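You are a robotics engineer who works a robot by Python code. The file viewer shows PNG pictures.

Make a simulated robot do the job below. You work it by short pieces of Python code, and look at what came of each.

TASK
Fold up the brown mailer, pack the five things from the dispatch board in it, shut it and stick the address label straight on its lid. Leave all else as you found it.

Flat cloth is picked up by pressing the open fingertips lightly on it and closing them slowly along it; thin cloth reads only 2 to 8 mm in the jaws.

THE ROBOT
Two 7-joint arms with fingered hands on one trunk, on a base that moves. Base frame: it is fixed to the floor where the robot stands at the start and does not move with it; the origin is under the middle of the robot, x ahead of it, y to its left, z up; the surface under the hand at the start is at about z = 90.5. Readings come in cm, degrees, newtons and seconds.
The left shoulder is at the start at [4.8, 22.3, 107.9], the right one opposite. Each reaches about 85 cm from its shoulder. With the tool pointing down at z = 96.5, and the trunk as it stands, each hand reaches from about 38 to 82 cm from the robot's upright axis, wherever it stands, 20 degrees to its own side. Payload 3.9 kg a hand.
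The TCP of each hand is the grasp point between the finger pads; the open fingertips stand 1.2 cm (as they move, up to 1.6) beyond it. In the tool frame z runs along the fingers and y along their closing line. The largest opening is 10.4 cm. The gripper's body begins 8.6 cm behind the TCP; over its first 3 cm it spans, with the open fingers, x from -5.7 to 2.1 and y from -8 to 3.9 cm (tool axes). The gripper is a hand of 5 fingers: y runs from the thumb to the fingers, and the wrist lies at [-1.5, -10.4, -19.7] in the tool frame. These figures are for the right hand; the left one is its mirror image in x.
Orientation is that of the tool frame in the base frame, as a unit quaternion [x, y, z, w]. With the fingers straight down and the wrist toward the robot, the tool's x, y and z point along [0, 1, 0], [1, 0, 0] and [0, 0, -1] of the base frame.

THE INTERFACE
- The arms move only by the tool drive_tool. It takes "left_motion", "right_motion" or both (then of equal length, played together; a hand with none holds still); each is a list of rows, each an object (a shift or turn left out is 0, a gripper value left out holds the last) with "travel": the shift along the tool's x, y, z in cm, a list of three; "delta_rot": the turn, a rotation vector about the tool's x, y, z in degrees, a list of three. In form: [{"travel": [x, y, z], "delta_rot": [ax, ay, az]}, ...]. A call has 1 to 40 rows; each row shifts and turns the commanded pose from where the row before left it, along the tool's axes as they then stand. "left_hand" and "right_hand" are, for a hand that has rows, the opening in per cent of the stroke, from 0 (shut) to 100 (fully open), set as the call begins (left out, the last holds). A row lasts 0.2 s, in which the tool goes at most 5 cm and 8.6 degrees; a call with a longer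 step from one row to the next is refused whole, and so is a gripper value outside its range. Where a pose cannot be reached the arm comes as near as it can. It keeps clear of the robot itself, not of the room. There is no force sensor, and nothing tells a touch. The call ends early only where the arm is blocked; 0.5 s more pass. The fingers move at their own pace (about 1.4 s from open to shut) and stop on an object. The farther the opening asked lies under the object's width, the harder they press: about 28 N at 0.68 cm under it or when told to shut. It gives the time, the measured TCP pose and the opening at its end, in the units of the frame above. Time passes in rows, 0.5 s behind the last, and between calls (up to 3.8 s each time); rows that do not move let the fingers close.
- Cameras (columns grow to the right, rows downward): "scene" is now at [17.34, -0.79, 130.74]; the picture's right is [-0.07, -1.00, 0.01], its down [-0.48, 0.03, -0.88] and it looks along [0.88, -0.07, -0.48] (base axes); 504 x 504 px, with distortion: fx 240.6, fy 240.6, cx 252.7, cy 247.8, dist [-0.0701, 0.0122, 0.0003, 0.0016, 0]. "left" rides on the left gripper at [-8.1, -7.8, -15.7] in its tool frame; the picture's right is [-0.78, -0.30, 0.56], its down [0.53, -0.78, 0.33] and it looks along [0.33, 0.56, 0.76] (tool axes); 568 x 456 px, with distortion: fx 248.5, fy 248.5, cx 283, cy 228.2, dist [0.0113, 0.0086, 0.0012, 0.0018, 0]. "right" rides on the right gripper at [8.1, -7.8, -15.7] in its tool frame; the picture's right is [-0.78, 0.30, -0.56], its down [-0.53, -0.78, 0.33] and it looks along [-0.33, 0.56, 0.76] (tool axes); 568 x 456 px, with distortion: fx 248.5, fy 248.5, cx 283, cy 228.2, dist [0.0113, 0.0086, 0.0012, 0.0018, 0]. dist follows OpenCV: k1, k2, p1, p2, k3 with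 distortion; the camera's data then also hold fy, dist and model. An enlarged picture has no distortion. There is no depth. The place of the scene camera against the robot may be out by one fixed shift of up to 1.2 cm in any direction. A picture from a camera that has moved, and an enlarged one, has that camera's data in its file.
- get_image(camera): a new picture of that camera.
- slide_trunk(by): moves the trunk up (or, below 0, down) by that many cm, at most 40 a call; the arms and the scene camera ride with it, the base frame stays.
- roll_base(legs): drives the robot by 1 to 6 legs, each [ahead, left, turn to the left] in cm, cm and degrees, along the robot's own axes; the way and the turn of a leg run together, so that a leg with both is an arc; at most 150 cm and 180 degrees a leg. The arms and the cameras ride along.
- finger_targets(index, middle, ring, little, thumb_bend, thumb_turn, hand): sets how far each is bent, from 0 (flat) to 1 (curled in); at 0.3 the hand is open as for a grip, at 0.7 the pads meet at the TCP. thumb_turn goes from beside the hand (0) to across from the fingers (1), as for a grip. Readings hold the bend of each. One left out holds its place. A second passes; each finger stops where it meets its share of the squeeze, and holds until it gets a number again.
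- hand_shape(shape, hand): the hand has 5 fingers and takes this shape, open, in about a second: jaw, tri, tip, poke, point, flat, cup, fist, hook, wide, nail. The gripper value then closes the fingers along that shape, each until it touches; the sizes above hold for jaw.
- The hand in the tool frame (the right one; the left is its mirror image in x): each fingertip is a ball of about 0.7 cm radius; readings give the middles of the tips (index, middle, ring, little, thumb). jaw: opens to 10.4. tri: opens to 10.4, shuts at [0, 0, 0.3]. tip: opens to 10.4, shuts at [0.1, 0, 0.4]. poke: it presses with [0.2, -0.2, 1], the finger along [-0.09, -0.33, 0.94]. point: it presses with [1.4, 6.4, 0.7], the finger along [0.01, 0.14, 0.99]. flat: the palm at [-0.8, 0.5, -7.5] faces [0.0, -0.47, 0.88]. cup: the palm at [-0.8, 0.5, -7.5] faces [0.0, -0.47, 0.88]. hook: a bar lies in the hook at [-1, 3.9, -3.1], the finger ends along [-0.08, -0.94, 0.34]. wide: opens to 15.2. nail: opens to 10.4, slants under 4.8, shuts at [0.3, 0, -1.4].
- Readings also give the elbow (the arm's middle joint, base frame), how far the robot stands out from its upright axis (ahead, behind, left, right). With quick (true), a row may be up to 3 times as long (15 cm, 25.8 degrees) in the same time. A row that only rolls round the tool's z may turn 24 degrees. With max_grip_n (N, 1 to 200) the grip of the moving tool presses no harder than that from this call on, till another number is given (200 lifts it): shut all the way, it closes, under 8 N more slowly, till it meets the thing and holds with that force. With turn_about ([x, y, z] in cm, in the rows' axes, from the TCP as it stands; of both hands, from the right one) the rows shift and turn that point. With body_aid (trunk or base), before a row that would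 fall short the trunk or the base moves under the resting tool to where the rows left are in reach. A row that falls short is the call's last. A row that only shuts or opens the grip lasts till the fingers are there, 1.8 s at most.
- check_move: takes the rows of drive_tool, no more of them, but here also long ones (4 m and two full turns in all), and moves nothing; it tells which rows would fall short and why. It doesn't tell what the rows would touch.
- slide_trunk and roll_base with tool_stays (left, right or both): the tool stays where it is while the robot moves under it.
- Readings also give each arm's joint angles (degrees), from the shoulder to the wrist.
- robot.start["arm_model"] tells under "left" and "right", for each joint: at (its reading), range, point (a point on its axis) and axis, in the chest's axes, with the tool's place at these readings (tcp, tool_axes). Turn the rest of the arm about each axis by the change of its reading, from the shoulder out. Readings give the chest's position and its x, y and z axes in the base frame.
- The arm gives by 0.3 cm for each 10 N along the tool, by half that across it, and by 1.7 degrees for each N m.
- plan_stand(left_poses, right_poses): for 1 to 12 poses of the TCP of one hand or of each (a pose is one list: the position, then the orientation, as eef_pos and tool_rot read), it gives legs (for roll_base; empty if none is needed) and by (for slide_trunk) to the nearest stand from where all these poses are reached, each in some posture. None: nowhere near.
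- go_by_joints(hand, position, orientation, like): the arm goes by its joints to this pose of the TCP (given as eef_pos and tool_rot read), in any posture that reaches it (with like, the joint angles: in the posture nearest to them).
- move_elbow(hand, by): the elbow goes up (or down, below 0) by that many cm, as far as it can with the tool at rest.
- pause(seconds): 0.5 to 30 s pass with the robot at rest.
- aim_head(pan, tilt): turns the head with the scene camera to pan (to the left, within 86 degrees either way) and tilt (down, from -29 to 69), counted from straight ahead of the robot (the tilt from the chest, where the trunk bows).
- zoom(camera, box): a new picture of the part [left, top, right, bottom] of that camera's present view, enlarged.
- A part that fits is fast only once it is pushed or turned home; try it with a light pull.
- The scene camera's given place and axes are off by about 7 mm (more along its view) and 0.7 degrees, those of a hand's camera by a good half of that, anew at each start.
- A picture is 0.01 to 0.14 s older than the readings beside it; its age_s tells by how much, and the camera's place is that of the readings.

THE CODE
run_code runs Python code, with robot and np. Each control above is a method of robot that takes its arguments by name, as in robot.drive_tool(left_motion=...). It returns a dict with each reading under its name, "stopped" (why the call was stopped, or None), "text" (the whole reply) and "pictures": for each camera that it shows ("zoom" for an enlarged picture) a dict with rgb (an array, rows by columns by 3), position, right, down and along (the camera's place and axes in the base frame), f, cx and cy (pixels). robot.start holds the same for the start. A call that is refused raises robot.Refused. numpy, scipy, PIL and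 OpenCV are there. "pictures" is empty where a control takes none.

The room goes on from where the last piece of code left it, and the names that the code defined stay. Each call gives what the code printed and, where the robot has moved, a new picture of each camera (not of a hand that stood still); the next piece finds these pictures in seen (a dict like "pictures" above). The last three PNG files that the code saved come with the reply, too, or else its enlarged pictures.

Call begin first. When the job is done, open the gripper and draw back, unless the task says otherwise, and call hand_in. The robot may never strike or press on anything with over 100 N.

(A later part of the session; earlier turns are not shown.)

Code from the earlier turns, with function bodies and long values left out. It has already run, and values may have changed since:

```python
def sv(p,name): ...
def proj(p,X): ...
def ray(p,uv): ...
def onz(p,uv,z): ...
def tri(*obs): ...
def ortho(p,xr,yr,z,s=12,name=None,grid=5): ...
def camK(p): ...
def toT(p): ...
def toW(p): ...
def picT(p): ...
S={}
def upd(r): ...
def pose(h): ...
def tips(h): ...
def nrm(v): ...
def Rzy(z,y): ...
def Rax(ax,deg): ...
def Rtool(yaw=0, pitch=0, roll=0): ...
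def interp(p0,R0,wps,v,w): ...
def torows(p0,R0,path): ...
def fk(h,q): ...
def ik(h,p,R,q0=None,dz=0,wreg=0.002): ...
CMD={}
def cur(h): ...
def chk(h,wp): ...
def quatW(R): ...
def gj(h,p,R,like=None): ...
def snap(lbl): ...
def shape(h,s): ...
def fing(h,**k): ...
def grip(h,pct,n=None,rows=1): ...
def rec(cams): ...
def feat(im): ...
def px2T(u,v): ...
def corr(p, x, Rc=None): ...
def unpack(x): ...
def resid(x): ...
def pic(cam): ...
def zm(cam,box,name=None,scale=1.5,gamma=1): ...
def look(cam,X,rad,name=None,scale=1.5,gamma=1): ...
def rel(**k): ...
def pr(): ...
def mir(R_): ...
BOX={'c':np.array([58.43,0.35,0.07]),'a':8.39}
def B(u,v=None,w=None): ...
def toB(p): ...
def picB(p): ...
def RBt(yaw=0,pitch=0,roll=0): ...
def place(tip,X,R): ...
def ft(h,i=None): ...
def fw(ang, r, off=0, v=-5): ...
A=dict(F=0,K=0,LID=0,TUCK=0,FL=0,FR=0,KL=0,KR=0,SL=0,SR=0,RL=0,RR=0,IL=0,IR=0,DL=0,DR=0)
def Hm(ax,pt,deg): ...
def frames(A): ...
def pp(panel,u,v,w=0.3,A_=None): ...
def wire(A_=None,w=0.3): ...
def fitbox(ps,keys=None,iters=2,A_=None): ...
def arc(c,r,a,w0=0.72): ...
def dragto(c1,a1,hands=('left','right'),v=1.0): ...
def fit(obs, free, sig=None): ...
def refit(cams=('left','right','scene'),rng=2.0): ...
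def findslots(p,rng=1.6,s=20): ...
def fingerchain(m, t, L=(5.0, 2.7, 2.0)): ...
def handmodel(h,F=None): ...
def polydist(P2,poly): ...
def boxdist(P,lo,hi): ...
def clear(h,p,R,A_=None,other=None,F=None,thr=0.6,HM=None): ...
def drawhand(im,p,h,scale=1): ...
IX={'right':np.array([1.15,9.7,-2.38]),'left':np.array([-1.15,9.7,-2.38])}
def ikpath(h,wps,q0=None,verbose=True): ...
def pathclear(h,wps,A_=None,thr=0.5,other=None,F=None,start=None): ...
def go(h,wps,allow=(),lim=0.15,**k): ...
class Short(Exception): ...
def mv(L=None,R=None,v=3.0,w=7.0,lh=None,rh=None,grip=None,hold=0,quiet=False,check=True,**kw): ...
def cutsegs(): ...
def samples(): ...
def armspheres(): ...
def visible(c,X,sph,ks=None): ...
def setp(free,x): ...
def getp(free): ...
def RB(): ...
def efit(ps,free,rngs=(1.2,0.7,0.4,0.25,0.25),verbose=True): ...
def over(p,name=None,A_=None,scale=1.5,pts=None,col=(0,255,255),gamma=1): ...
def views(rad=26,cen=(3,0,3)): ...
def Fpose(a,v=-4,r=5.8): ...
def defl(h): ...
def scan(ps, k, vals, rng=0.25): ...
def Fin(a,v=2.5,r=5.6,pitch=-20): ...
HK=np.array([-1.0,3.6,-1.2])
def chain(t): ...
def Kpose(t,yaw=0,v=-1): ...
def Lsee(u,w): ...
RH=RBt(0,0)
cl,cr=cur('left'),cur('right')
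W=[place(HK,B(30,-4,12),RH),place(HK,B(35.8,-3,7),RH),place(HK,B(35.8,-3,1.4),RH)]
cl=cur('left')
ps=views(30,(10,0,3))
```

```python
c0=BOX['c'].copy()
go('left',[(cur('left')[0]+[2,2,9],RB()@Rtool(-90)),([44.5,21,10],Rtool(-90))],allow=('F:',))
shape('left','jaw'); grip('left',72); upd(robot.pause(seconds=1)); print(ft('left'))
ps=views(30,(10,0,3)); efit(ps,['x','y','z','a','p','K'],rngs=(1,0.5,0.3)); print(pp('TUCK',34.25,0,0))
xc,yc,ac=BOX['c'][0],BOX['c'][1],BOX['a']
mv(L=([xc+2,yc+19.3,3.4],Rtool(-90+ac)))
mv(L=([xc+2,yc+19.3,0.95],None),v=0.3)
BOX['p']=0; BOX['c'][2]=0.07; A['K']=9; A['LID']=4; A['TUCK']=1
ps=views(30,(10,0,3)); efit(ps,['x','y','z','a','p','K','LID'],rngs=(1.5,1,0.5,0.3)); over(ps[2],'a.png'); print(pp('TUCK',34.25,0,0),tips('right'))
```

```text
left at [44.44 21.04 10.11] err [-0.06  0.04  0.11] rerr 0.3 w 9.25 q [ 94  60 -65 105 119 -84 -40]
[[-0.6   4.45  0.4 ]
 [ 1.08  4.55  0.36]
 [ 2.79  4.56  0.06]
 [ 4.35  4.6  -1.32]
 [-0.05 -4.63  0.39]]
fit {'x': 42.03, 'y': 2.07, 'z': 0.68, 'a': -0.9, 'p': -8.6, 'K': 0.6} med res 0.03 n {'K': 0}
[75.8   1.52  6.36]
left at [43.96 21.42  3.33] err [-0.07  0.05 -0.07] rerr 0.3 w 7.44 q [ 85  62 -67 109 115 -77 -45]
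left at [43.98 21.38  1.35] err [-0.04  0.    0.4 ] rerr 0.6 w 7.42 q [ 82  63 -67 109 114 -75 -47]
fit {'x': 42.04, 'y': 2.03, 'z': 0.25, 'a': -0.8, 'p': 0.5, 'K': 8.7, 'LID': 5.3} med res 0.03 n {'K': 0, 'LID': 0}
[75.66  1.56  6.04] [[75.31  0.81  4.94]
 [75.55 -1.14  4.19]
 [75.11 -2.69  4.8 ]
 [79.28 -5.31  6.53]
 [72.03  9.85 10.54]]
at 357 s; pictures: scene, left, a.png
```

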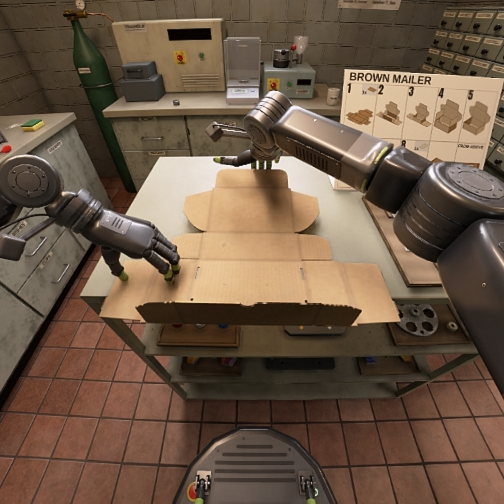

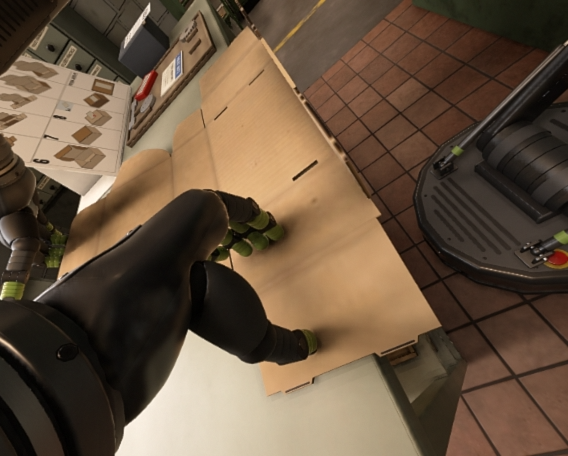

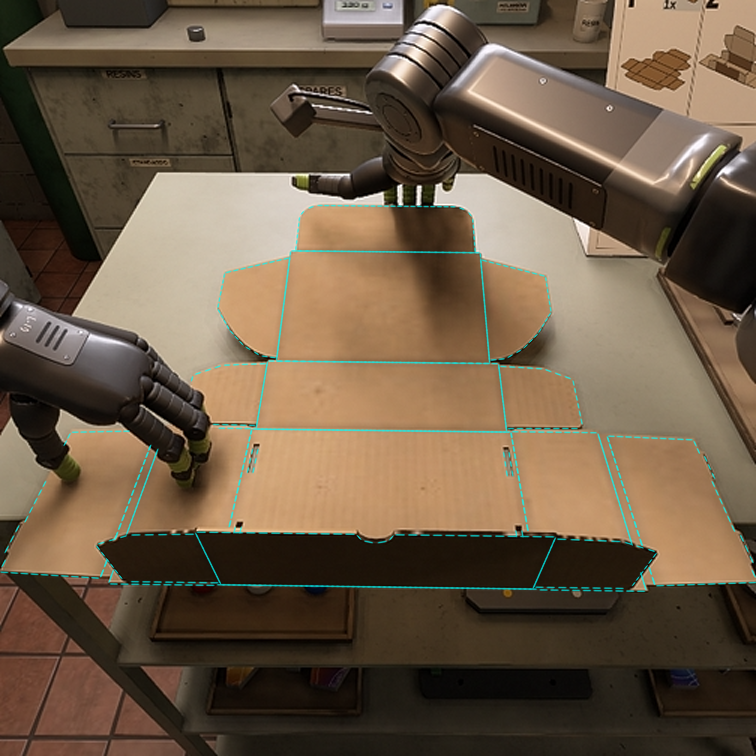

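```python
BOX['p']=0; BOX['c'][2]=0.07
HK=np.array([-1.0,3.35,-1.6])
def chain(t,em=30):
    e=min(t,em); return {'K':t,'LID':0.6*e,'TUCK':0.15*e}
def Kpose(t,A_=None,yaw=0,v=-2):
    A_=A_ or chain(t); tot=sum(A_.values()); r=5.4-1.1*np.clip((tot-25)/50,0,1)
    return place(HK,pp('TUCK',27.75+r,v,-0.78,A_),RBt(yaw,max(0,tot-70)*0.45))
for t in (10,20,30,45,60,90): print(t,Kpose(t)[0],clear('right',*Kpose(t),chain(t),other=False,thr=0.2))
mv(R=[Kpose(t) for t in np.arange(10,36,2.)],v=0.8)
A.update(chain(34)); ps=views(30,(10,0,8)); efit(ps,['x','y','a','K','LID','TUCK'],rngs=(1.5,1,0.5,0.3)); over(ps[2],'a.png'); over(ps[0],'b.png'); print(pp('TUCK',34.25,0,0),tips('right'))
```

```text
10 [71.22  0.62  4.35] {'TUCK:f2': 0.2, 'TUCK:t0': -0.1, 'TUCK:t2': -0.1}
20 [68.7   0.66 10.48] {'TUCK:t0': 0.0, 'TUCK:t2': 0.0}
30 [64.63  0.72 15.54] {'TUCK:t0': 0.1, 'TUCK:t2': -0.0}
45 [59.48  0.79 19.58] {'TUCK:t0': 0.1, 'TUCK:t2': -0.0}
60 [53.73  0.87 21.97] {'TUCK:t0': 0.1, 'TUCK:t2': -0.1}
90 [41.37  1.04 22.08] {'TUCK:t0': 0.1, 'TUCK:t2': -0.1}
right at [63.33  0.81 16.61] err [-0.03  0.07 -0.14] rerr 0.4 w 9.58 q [112  10 -80  70  68 -89  59]
fit {'x': 41.97, 'y': 1.9, 'a': -1.1, 'K': 36.9, 'LID': 14.2, 'TUCK': 2.8} med res 0.05 n {'K': 0, 'LID': 0, 'TUCK': 44}
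[67.18  1.41 20.27] [[66.69  1.62 18.16]
 [66.99 -0.39 17.55]
 [66.45 -2.03 18.11]
 [70.66 -4.62 19.88]
 [63.67 10.66 23.89]]
at 363 s; pictures: scene, right, left, a.png, b.png
```

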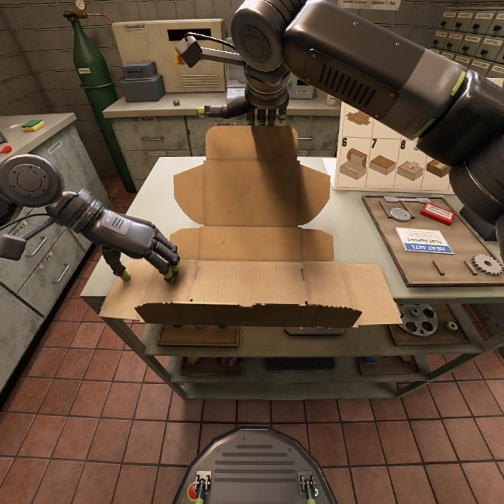

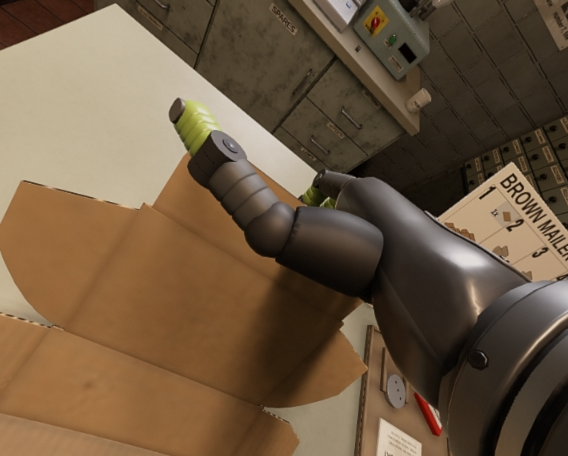

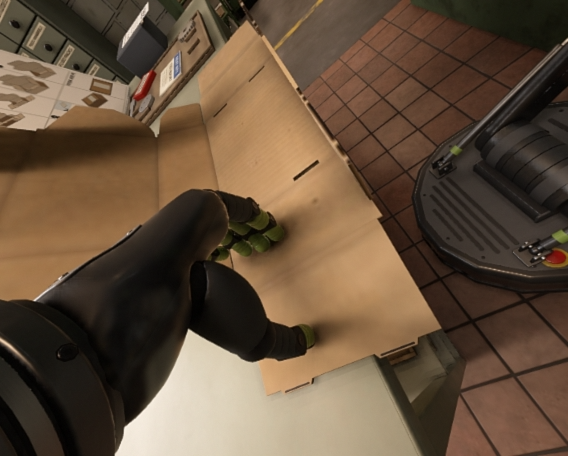

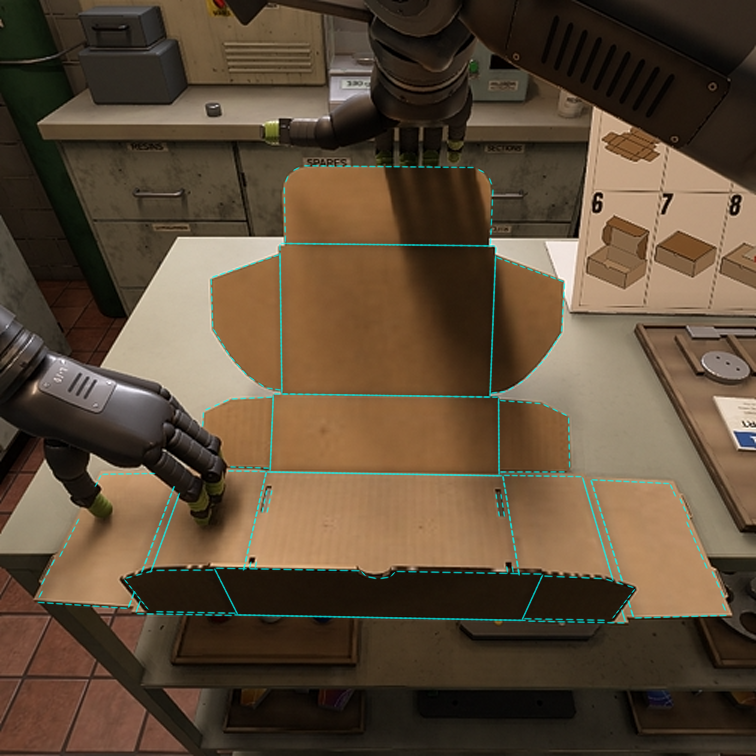

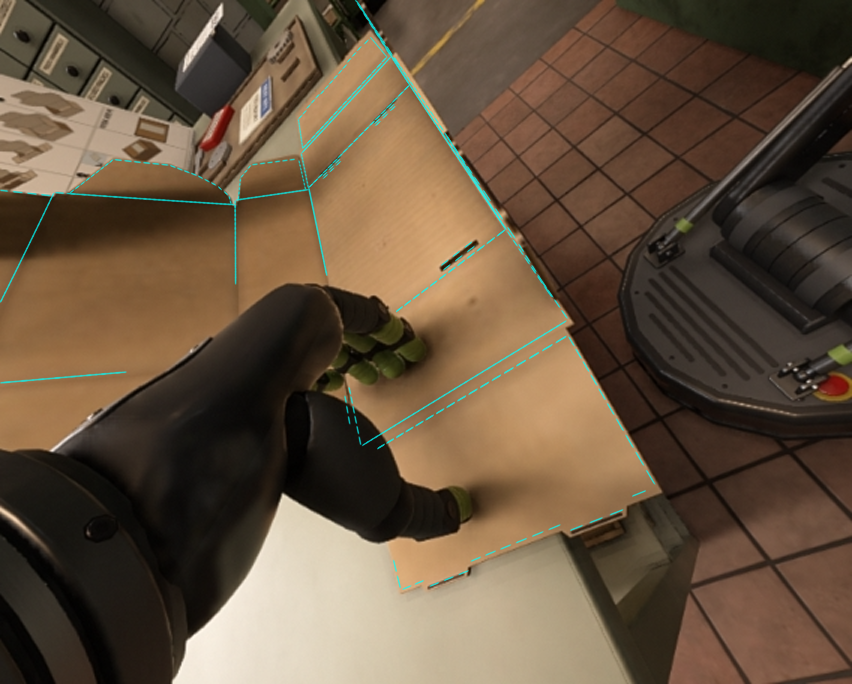

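```python
def chain(t): return {'K':t,'LID':min(0.45*t,14+0.05*t),'TUCK':3}
for t in (70,80,85): print(t,{k:v for k,v in clear('left',*cur('left'),chain(t),other=Kpose(t)).items() if k[0] in 'KDLH'})
mv(R=[Kpose(t) for t in np.arange(38,81,2.)],v=1.0)
upd(robot.pause(seconds=3))
A.update(chain(80)); ps=views(30,(5,0,10)); efit(ps,['x','y','a','K','LID','TUCK'],rngs=(1.5,1,0.5,0.3)); over(ps[2],'a.png')
mv(R=[Kpose(0,{'K':80-35*s,'LID':18*(1-s),'TUCK':3*(1-s)}) for s in np.linspace(0,1,14)[1:]],v=1.5)
A.update(K=50,LID=0,TUCK=0); ps=views(30,(5,0,10)); efit(ps,['x','y','a','K','LID','TUCK'],rngs=(2,1.5,1,0.5,0.3)); over(ps[2],'b.png');
```

```text
70 {}
80 {'KL:t3': 0.4}
85 {'KL:f3': 0.3, 'KL:t3': 0.2}
right at [45.53  0.85 22.77] err [ 0.01  0.02 -0.05] rerr 0.2 w 9.57 q [ 129   19  -81  113   74 -100   91]
fit {'x': 41.7, 'y': 2.07, 'a': -2.0, 'K': 78.6, 'LID': 18.4, 'TUCK': 0.3} med res 0.01 n {'K': 0, 'LID': 0, 'TUCK': 30}
right at [64.18  0.37 16.13] err [ 0.05  0.08 -0.05] rerr 0.3 w 9.58 q [114  10 -86  69  72 -84  60]
fit {'x': 41.74, 'y': 2.02, 'a': -2.1, 'K': 50.6, 'LID': 6.3, 'TUCK': 5.0} med res 0.04 n {'K': 0, 'LID': 0, 'TUCK': 38}
at 377 s; pictures: scene, right, a.png, b.png
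```

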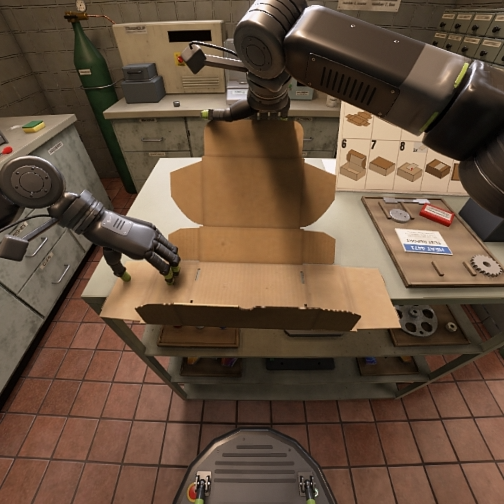

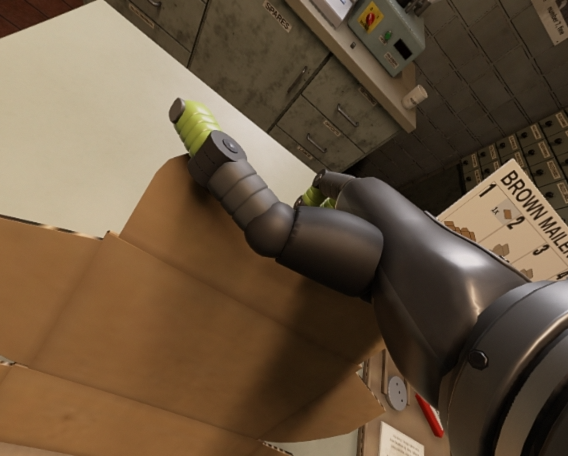

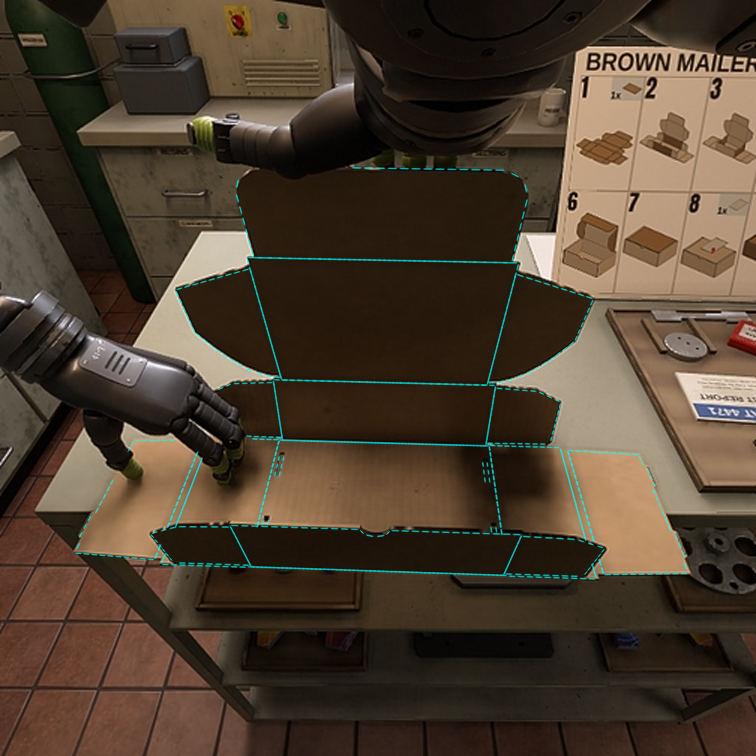

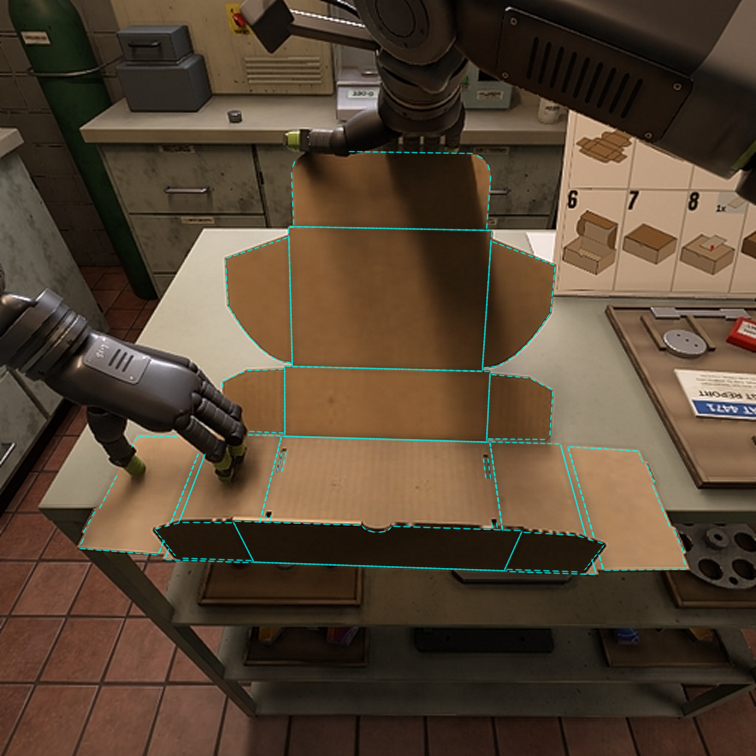

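```python
p,R=cur('right'); mv(R=[(p+[1.5,0,1],None),(p+[3,0,8],None),(p+[-4,-18,10],None)],v=1.5)
ps=views(30,(5,0,10)); efit(ps,['x','y','a','K','LID','TUCK','F'],rngs=(1.5,1,0.5,0.3)); over(ps[0],'a.png'); over(ps[1],'b.png');
```

```text
right at [ 60.   -17.73  26.21] err [-0.12 -0.02  0.03] rerr 0.3 w 9.58 q [122  34 -80  80  80 -92  46]
fit {'x': 41.65, 'y': 2.04, 'a': -2.2, 'K': 49.7, 'LID': 7.6, 'TUCK': 0.4, 'F': 89.0} med res 0.04 n {'K': 0, 'LID': 0, 'TUCK': 60, 'F': 55}
at 381 s; pictures: scene, right, a.png, b.png
```

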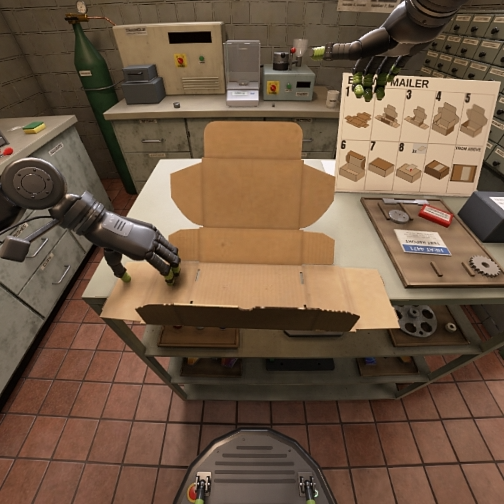

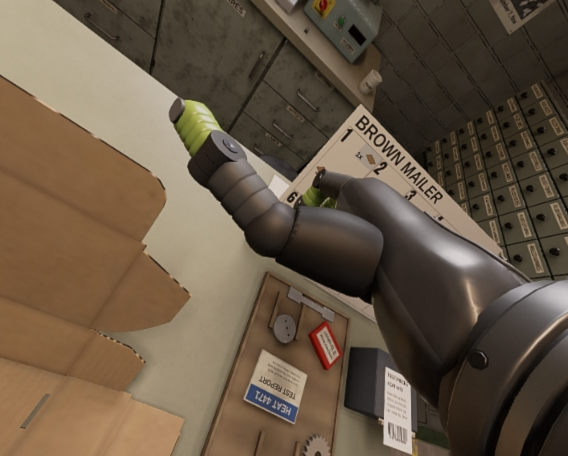

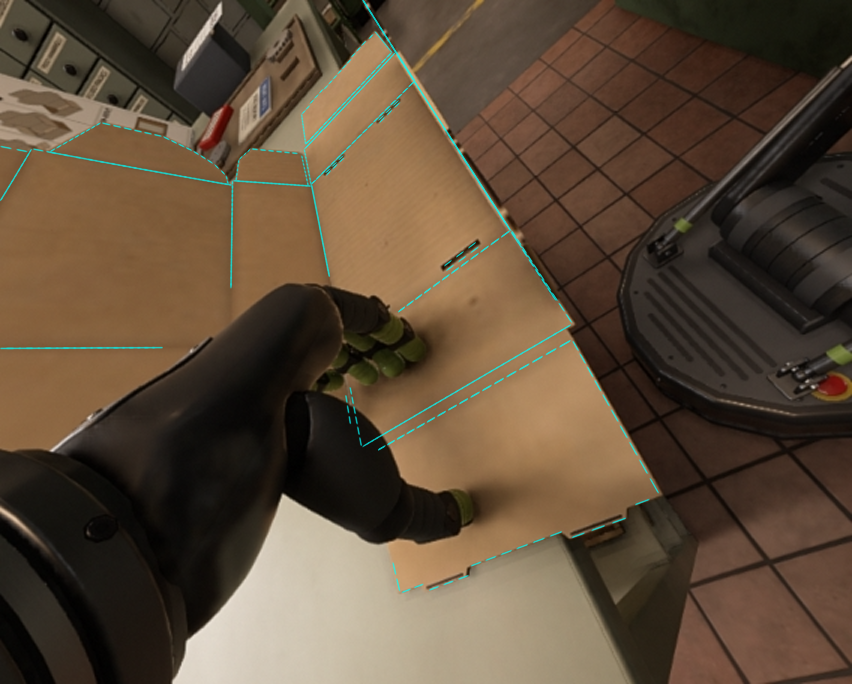

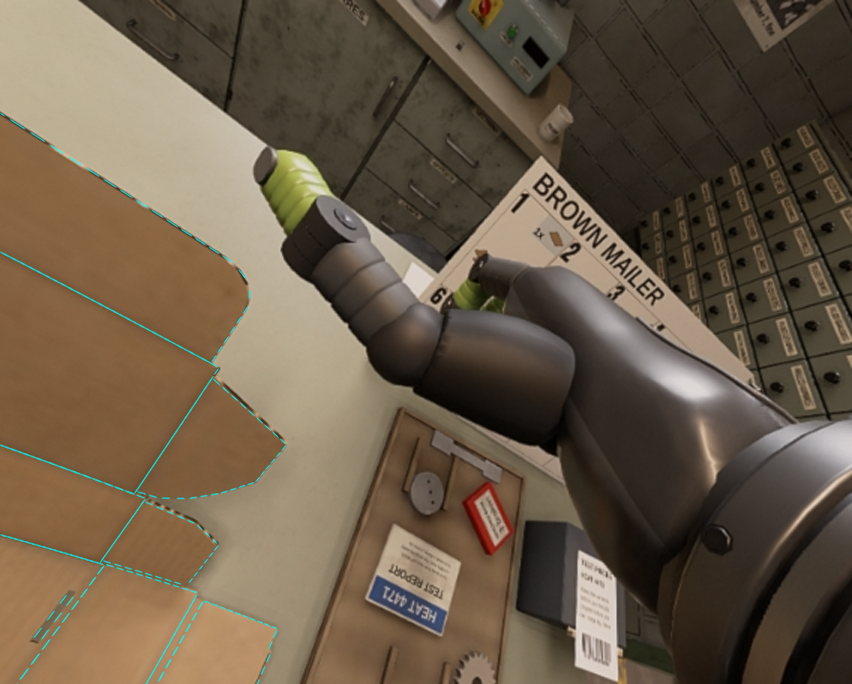

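```python
def resync():
    ps={h:pose(h) for h in('left','right')}; CMD.clear()
    for h in ps: 
        a=dict(hand=h,position=[float(x) for x in toW(ps[h][0])],orientation=quatW(ps[h][1]),like=[float(x) for x in S[h+'_joint angles']])
        upd(robot.go_by_joints(**a)); CMD[h]=ps[h]
def stick(h):
    shape(h,'point'); fing(h,index=0.0); upd(robot.pause(seconds=1.5)); print(h,ft(h))
mv(L=[(cur('left')[0]+[0,0,2],None),(cur('left')[0]+[2,4,14],None)],v=1.5)
mv(R=([50,-24,18],Rtool(20,15)))
upd(robot.roll_base(legs=[[-15,0,0]])); upd(robot.slide_trunk(by=9)); resync()
stick('right'); print(pose('left')[0],pose('right')[0],toT(S['chest position']))
ps=views(30,(5,0,10)); efit(ps,['x','y','a','K','LID','F'],rngs=(1,0.5,0.3))
def Ipose(h,phi,u=-4.3,r=5.8,S_=0,pitch=None,yaw=30):
    n='L' if h=='left' else 'R'; s=1 if h=='left' else -1
    X=pp('I'+n,u,s*(18.8+r),-0.78,{'R'+n:phi/2,'I'+n:phi/2,'S'+n:S_})
    R=RBt(-s*yaw,70-0.35*max(phi,0) if pitch is None else pitch); return place(IX[h],X,R)
Lh=(B(2,-11,0.9),RBt(-75))
for phi in(-12,0,20,50,85): print(phi,clear('right',*Ipose('right',phi),{'RR':max(phi,0)/2,'IR':max(phi,0)/2},other=Lh))
print(clear('left',*Lh,{'RR':42,'IR':42},other=False)); ikpath('left',[Lh]); ikpath('right',[Ipose('right',p_) for p_ in(85,50,20,0,-12)]);
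```

```text
left at [46.01 25.31 14.87] err [-0.01 -0.07 -0.08] rerr 0.3 w 7.33 q [ 96  58 -61  95 122 -94 -45]
right at [ 49.73 -23.98  18.06] err [-0.27  0.02  0.06] rerr 0.2 w 9.58 q [112  71 -76 121  81 -68  34]
right [[ 1.15  9.73 -2.52]
 [-1.03 -0.67 -5.8 ]
 [-2.56 -0.94 -6.29]
 [-3.72 -1.1  -6.54]
 [ 1.89  2.92 -2.62]]
[30.91 25.35 23.77] [ 34.88 -23.78  27.09] [-14.95   0.74  28.36]
fit {'x': 41.68, 'y': 2.06, 'a': -2.2, 'K': 50.3, 'LID': 7.5, 'F': 89.2} med res 0.02 n {'K': 0, 'LID': 0, 'F': 78}
-12 {}
0 {'IR:f0': -0.1, 'IR:t0': -0.1}
20 {'IR:f0': -0.0, 'IR:t0': -0.0}
50 {'IR:f0': 0.3, 'IR:t0': 0.0}
85 {'IR:t0': 0.1}
{'BASE:t4': -0.4, 'KR:t2': 0.5, 'KR:t3': 0.1, 'SR:t0': -0.5, 'SR:t1': -0.6, 'SR:t2': -0.2, 'table:t0': -0.2, 'table:t1': -0.3, 'table:t2': 0.1, 'table:t4': -0.1}
left ik worst 0.0 qmin [ 75.   2. -71.  53.  86. -62. -35.] qmax [ 75.   2. -71.  53.  86. -62. -35.]
right ik worst 0.0 qmin [ -7.  37. -33.  71.  22. -15.   8.] qmax [  6.  51. -13. 119.  37.  49.  15.]
at 396 s; pictures: scene, right, left, 620_zoom.png
```

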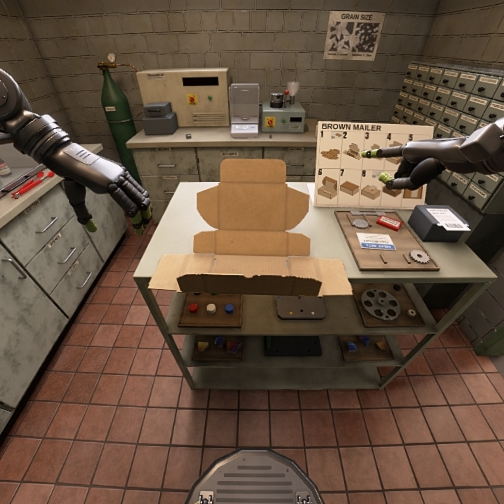

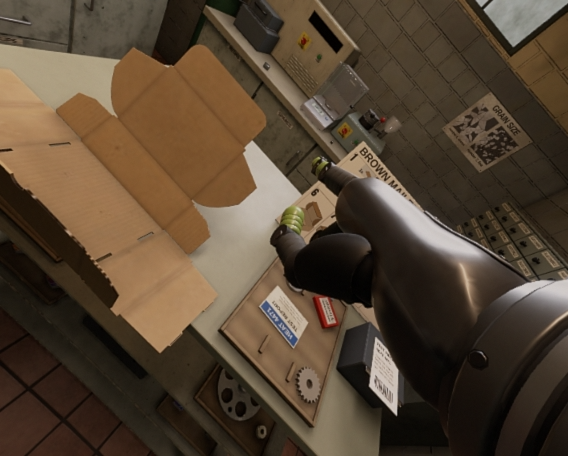

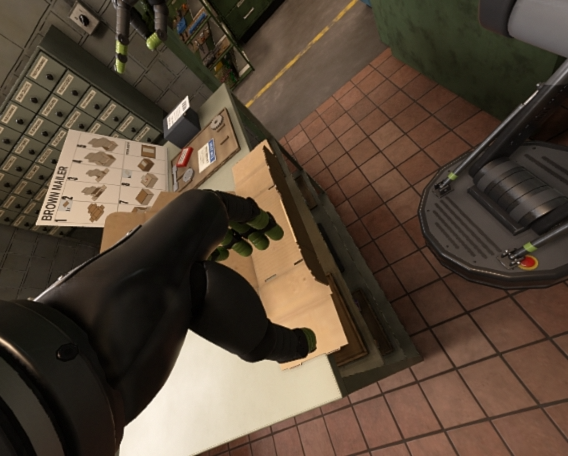

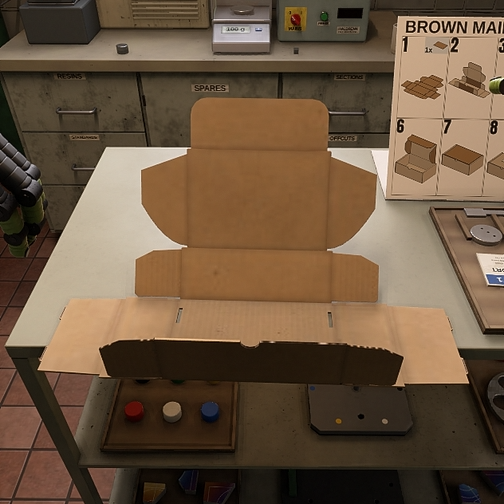

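```python
Lh=(B(1.0,-11,0.85),RBt(-82))
go('left',[(B(-2,12,15),RBt(-82)),(B(0,-11,13),Lh[1]),(Lh[0]+[0,0,2.2],Lh[1])])
mv(L=Lh,v=0.6)
p,R=Ipose('right',-14)
go('right',[([33,-27,10],Rtool(35,50)),(p+[-5,-3,12],R),(p+[-6,-3,4],R),(p+[-4,-2,0],R),(p,R)])
mv(R=[Ipose('right',a) for a in range(-10,81,5)],v=1.0)
upd(robot.pause(seconds=2))
A['RR']=38;A['IR']=38
ps=[pic('left'),look('scene',B(0,-12,3),18)]; efit(ps,['x','y','a','RR','IR'],rngs=(1.5,1,0.5,0.3)); over(ps[1],'a.png')
mv(R=[Ipose('right',a) for a in range(70,9,-10)],v=1.5)
A['RR']=20;A['IR']=20
ps=[pic('left'),look('scene',B(0,-12,3),18)]; efit(ps,['x','y','a','RR','IR'],rngs=(1.5,1,0.5,0.3)); over(ps[1],'b.png')
look('scene',pp('RR',-6.5,-18.4),3.5,'c.png',1);
```

```text
left at [42.52 -8.79  3.04] err [ 0.27  0.17 -0.08] rerr 0.5 w 7.33 q [ 76   2 -68  53  88 -68 -41]
left at [42.3 -9.   1.3] err [ 0.05 -0.03  0.38] rerr 0.5 w 7.33 q [ 75   2 -70  53  89 -65 -42]
right at [ 35.89 -23.52 -12.19] err [-0.14 -0.06 -0.09] rerr 0.3 w 5.14 q [  4  34 -27  70  15  49  20]
right at [ 31.93 -22.09  -2.11] err [-0.22 -0.15 -0.07] rerr 0.6 w 5.65 q [ -7  53 -16 118  24  -9  23]
fit {'x': 41.72, 'y': 2.02, 'a': -3.0, 'RR': 69.6, 'IR': -1.1} med res 0.05 n {'RR': 0, 'IR': 55}
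right at [ 35.17 -24.27  -9.35] err [ 0.02 -0.09  0.12] rerr 0.3 w 5.09 q [ -1  38 -23  83  16  38  19]
fit {'x': 42.71, 'y': 2.12, 'a': -6.4, 'RR': 45.6, 'IR': -13.9} med res 0.06 n {'RR': 0, 'IR': 62}
at 416 s; pictures: scene, right, left, a.png, b.png, c.png
```

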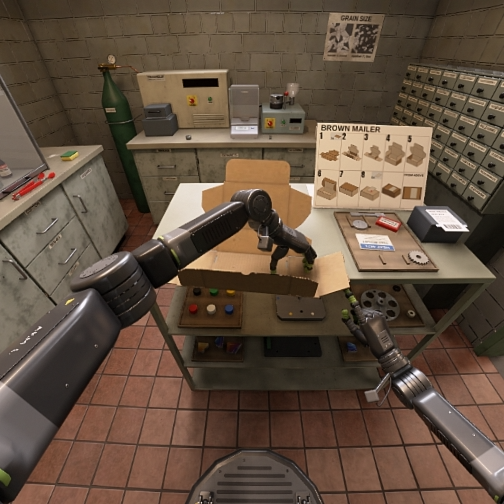

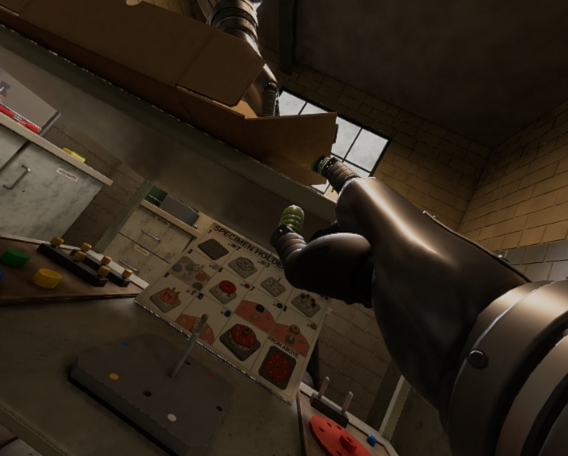

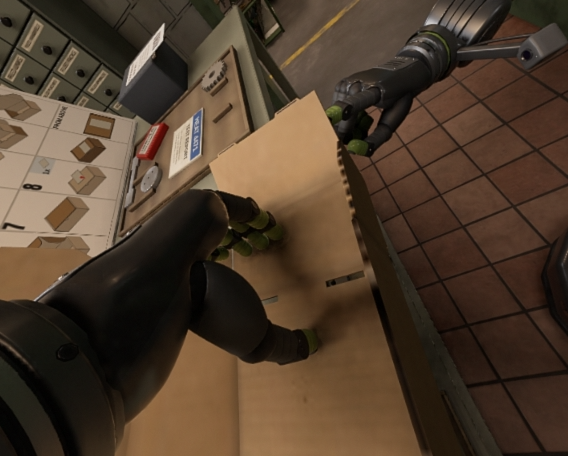

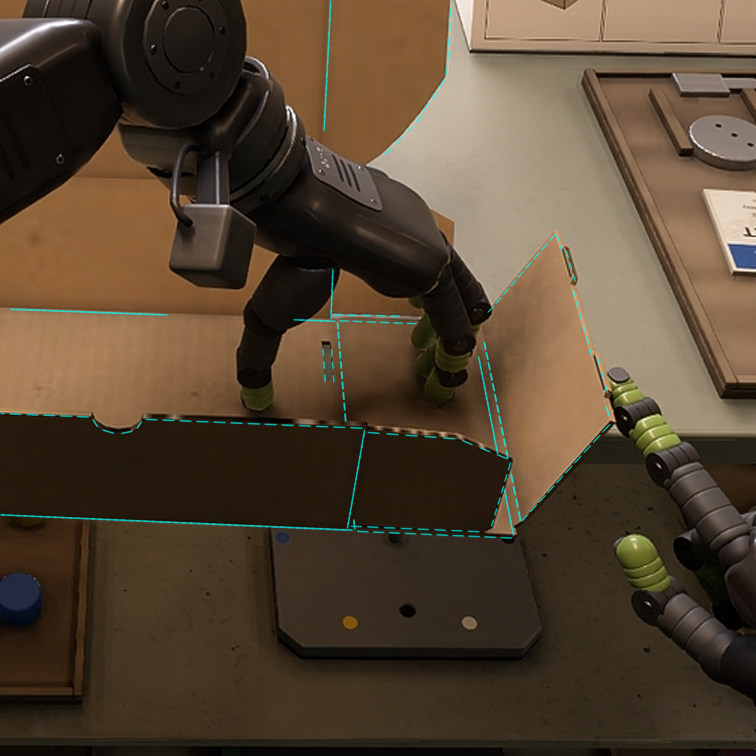

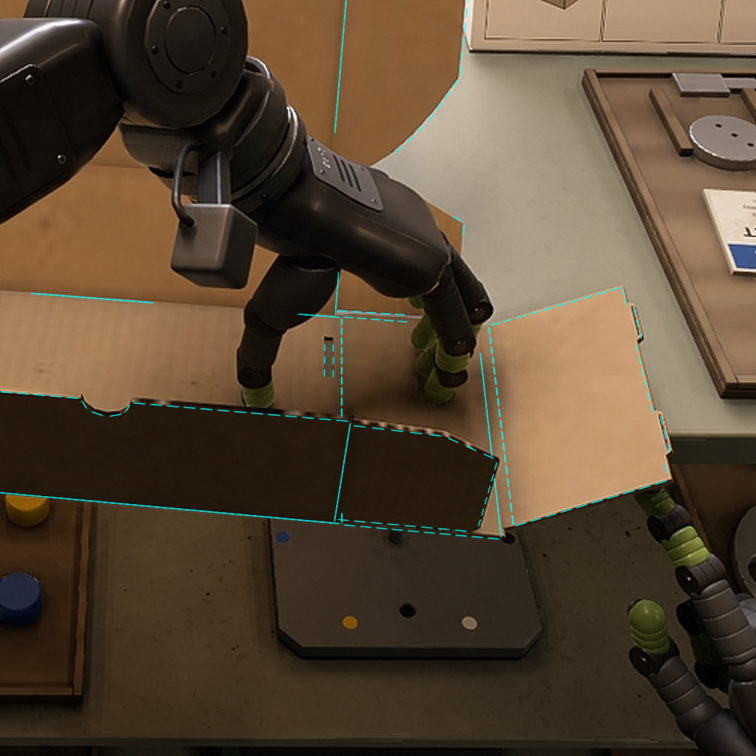

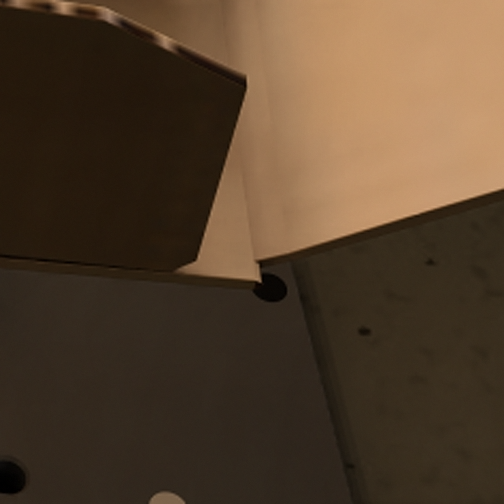

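```python
A['RR']=16;A['IR']=16
p,R=cur('right')
go('right',[(p+[-2,-5,0],None),(p+[-1,-8,12],RBt(20,60))],allow=('IR',))
X_=pp('RR',-6.6,-18.4,0.15)
print(pic('right')['position'])
p=look('right',X_,2.5); sv(p,'a.png'); over(p,'b.png',scale=1.5,gamma=0.6);
```

```text
right at [ 33.96 -32.11   2.45] err [-0.19  0.07 -0.08] rerr 0.3 w 5.09 q [-17  42   4 112  27   7  14]
[ 14.94 -28.43   3.7 ]
at 418 s; pictures: scene, right, a.png, b.png
```

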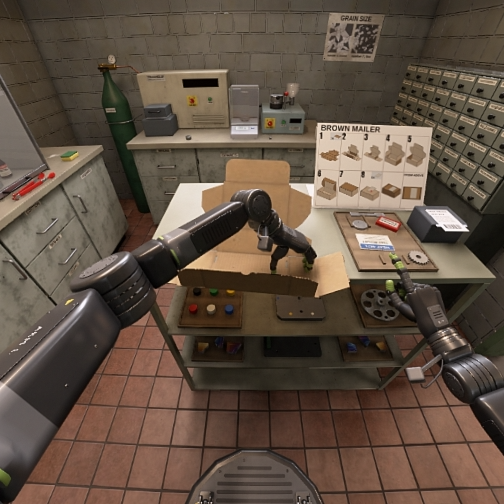

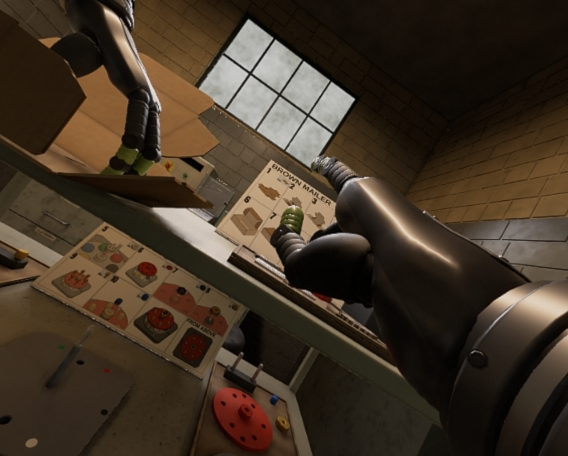

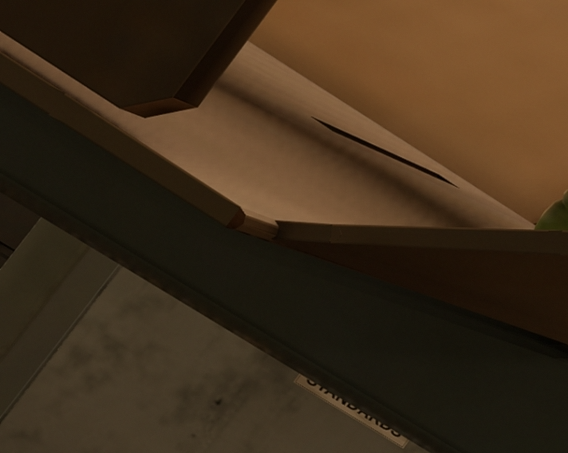

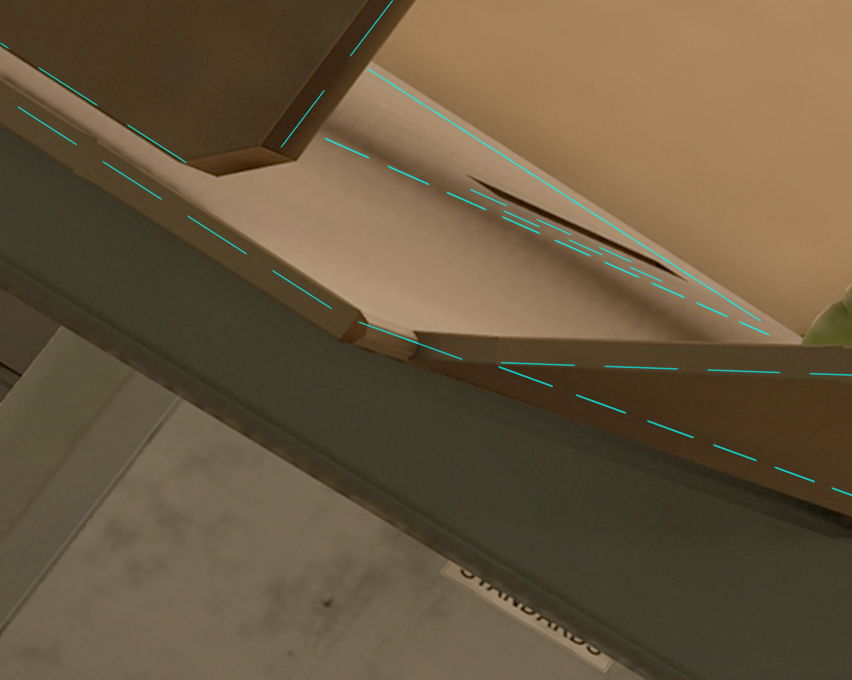

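```python
A['RR']=23;A['IR']=9
go('right',[([32,-32,8],RBt(25,55)),([36,-28,14],Rtool(25,25))])
mv(L=[(cur('left')[0]+[0,0,2],None),(B(-1,0,5),None)],v=1.5)
shape('left','tip'); grip('left',100); upd(robot.pause(seconds=1))
ps=views(30,(5,0,10)); efit(ps,['x','y','a','K','LID','F'],rngs=(1,0.5,0.3))
Rs=RBt(-90)@Rax([0,1,0],-15); tm=ft('left')[[0,4]].mean(0)
def Lsee(u,w,v=2): return place(tm,B(u,v,w),Rs)
go('left',[Lsee(-3,4),Lsee(-4.5,1.4),Lsee(-5.9,1.4)],allow=('F:t',))
dragto([41.8,2.1],0.5,hands=('left',),v=0.5)
ps=views(30,(5,0,10)); efit(ps,['x','y','a','K','LID','F'],rngs=(1,0.5,0.3)); over(ps[2],'a.png');
```

```text
right at [ 35.82 -28.08  13.98] err [-0.18 -0.08 -0.02] rerr 0.3 w 5.09 q [ 30  72 -21 120  66 -45  16]
left at [41.77  2.24  4.91] err [ 0.06  0.01 -0.16] rerr 0.3 w 7.82 q [ 75  20 -66  69  92 -72 -42]
fit {'x': 42.77, 'y': 2.14, 'a': -6.4, 'K': 48.8, 'LID': 8.0, 'F': 89.0} med res 0.04 n {'K': 0, 'LID': 0, 'F': 70}
  near: {'BASE:t0': 0.4, 'BASE:t4': 0.3, 'F:t0': 0.2, 'F:t4': 0.1}
left at [37.24  4.79  1.71] err [0.02 0.03 0.03] rerr 0.2 w 9.86 q [ 72  17 -66  58 103 -87 -55]
left at [35.89  4.15  1.76] err [-0.1   0.1   0.08] rerr 0.3 w 9.86 q [ 70  21 -65  68 102 -82 -44]
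fit {'x': 41.65, 'y': 1.81, 'a': -1.6, 'K': 49.1, 'LID': 7.1, 'F': 89.9} med res 0.06 n {'K': 0, 'LID': 0, 'F': 70}
at 428 s; pictures: scene, right, left, a.png
```

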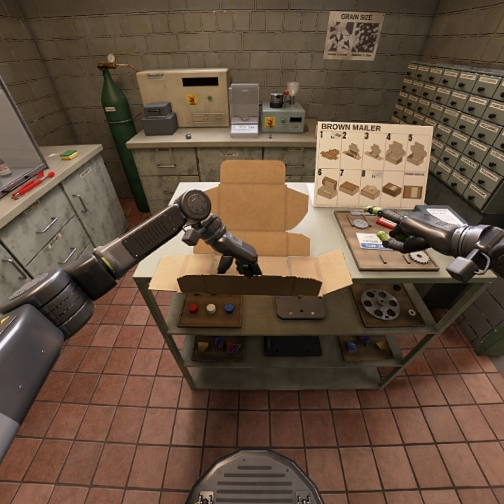

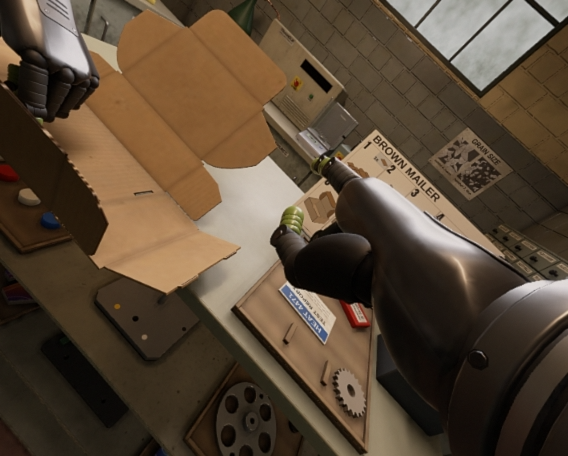

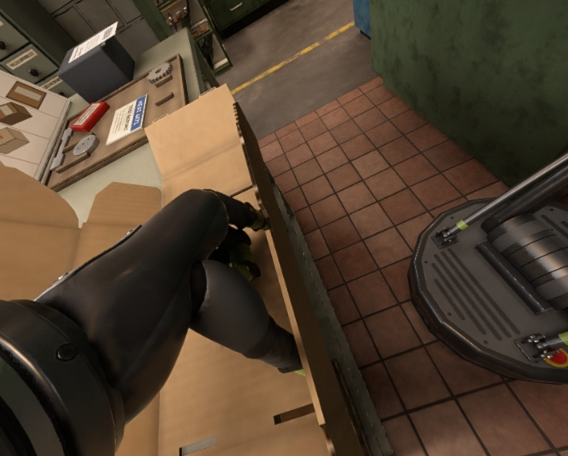

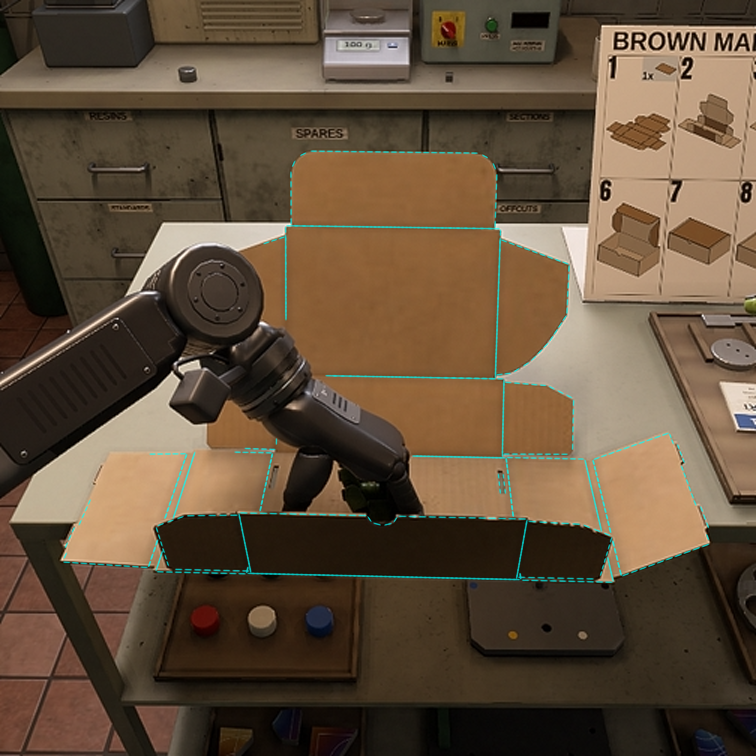

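```python
go('left',[Lsee(-4,2),Lsee(-2,13),([36,28,15],Rtool(-30,20))],allow=('F:t','BASE:t'))
stick('left'); shape('right','jaw'); grip('right',72); upd(robot.pause(seconds=1))
Rh=(B(1.2,11,0.85),RBt(80))
go('right',[(B(-2,-12,15),RBt(70)),(B(0,11,13),Rh[1]),(Rh[0]+[0,0,2.2],Rh[1])])
mv(R=Rh,v=0.6)
p,R=Ipose('left',-14,u=-4.6)
go('left',[([33,31,10],Rtool(-35,50)),(p+[-5,3,12],R),(p+[-6,3,4],R),(p+[-4,2,0],R),(p,R)])
mv(L=[Ipose('left',a,u=-4.3) for a in range(-10,86,5)]+[Ipose('left',a) for a in range(75,9,-10)],v=1.5)
A['RL']=23;A['IL']=9
ps=[pic('right'),look('scene',B(0,5,3),26)]; efit(ps,['x','y','a','RL'],rngs=(2,1.5,1,0.5,0.3)); over(ps[1],'a.png');
```

```text
left at [36.02 28.03 15.17] err [0.02 0.03 0.17] rerr 0.2 w 9.86 q [ 60  76 -51 117  77 -44  12]
left [[-1.22  9.73 -2.71]
 [ 0.93 -0.67 -5.73]
 [ 2.45 -0.99 -6.14]
 [ 3.85 -1.05 -6.6 ]
 [-1.68  3.32 -2.58]]
right at [43.3  12.86  3.14] err [0.15 0.09 0.02] rerr 0.2 w 7.47 q [ 78  -1 -72  50  88 -63 -35]
right at [43.29 12.81  1.36] err [0.14 0.04 0.44] rerr 0.5 w 7.42 q [ 76  -2 -72  48  87 -62 -37]
left at [ 37.47  27.64 -12.16] err [ 0.08 -0.02 -0.06] rerr 0.5 w 5.1 q [   6   12   16   62  133  -63 -123]
left at [36.88 28.65 -8.77] err [-0.06  0.08  0.1 ] rerr 0.4 w 4.84 q [ 20  54 -58  77  45  50  10]
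fit {'x': 41.56, 'y': 1.89, 'a': -1.6, 'RL': 33.6} med res 0.02 n {'RL': 0}
at 457 s; pictures: scene, right, left, a.png
```

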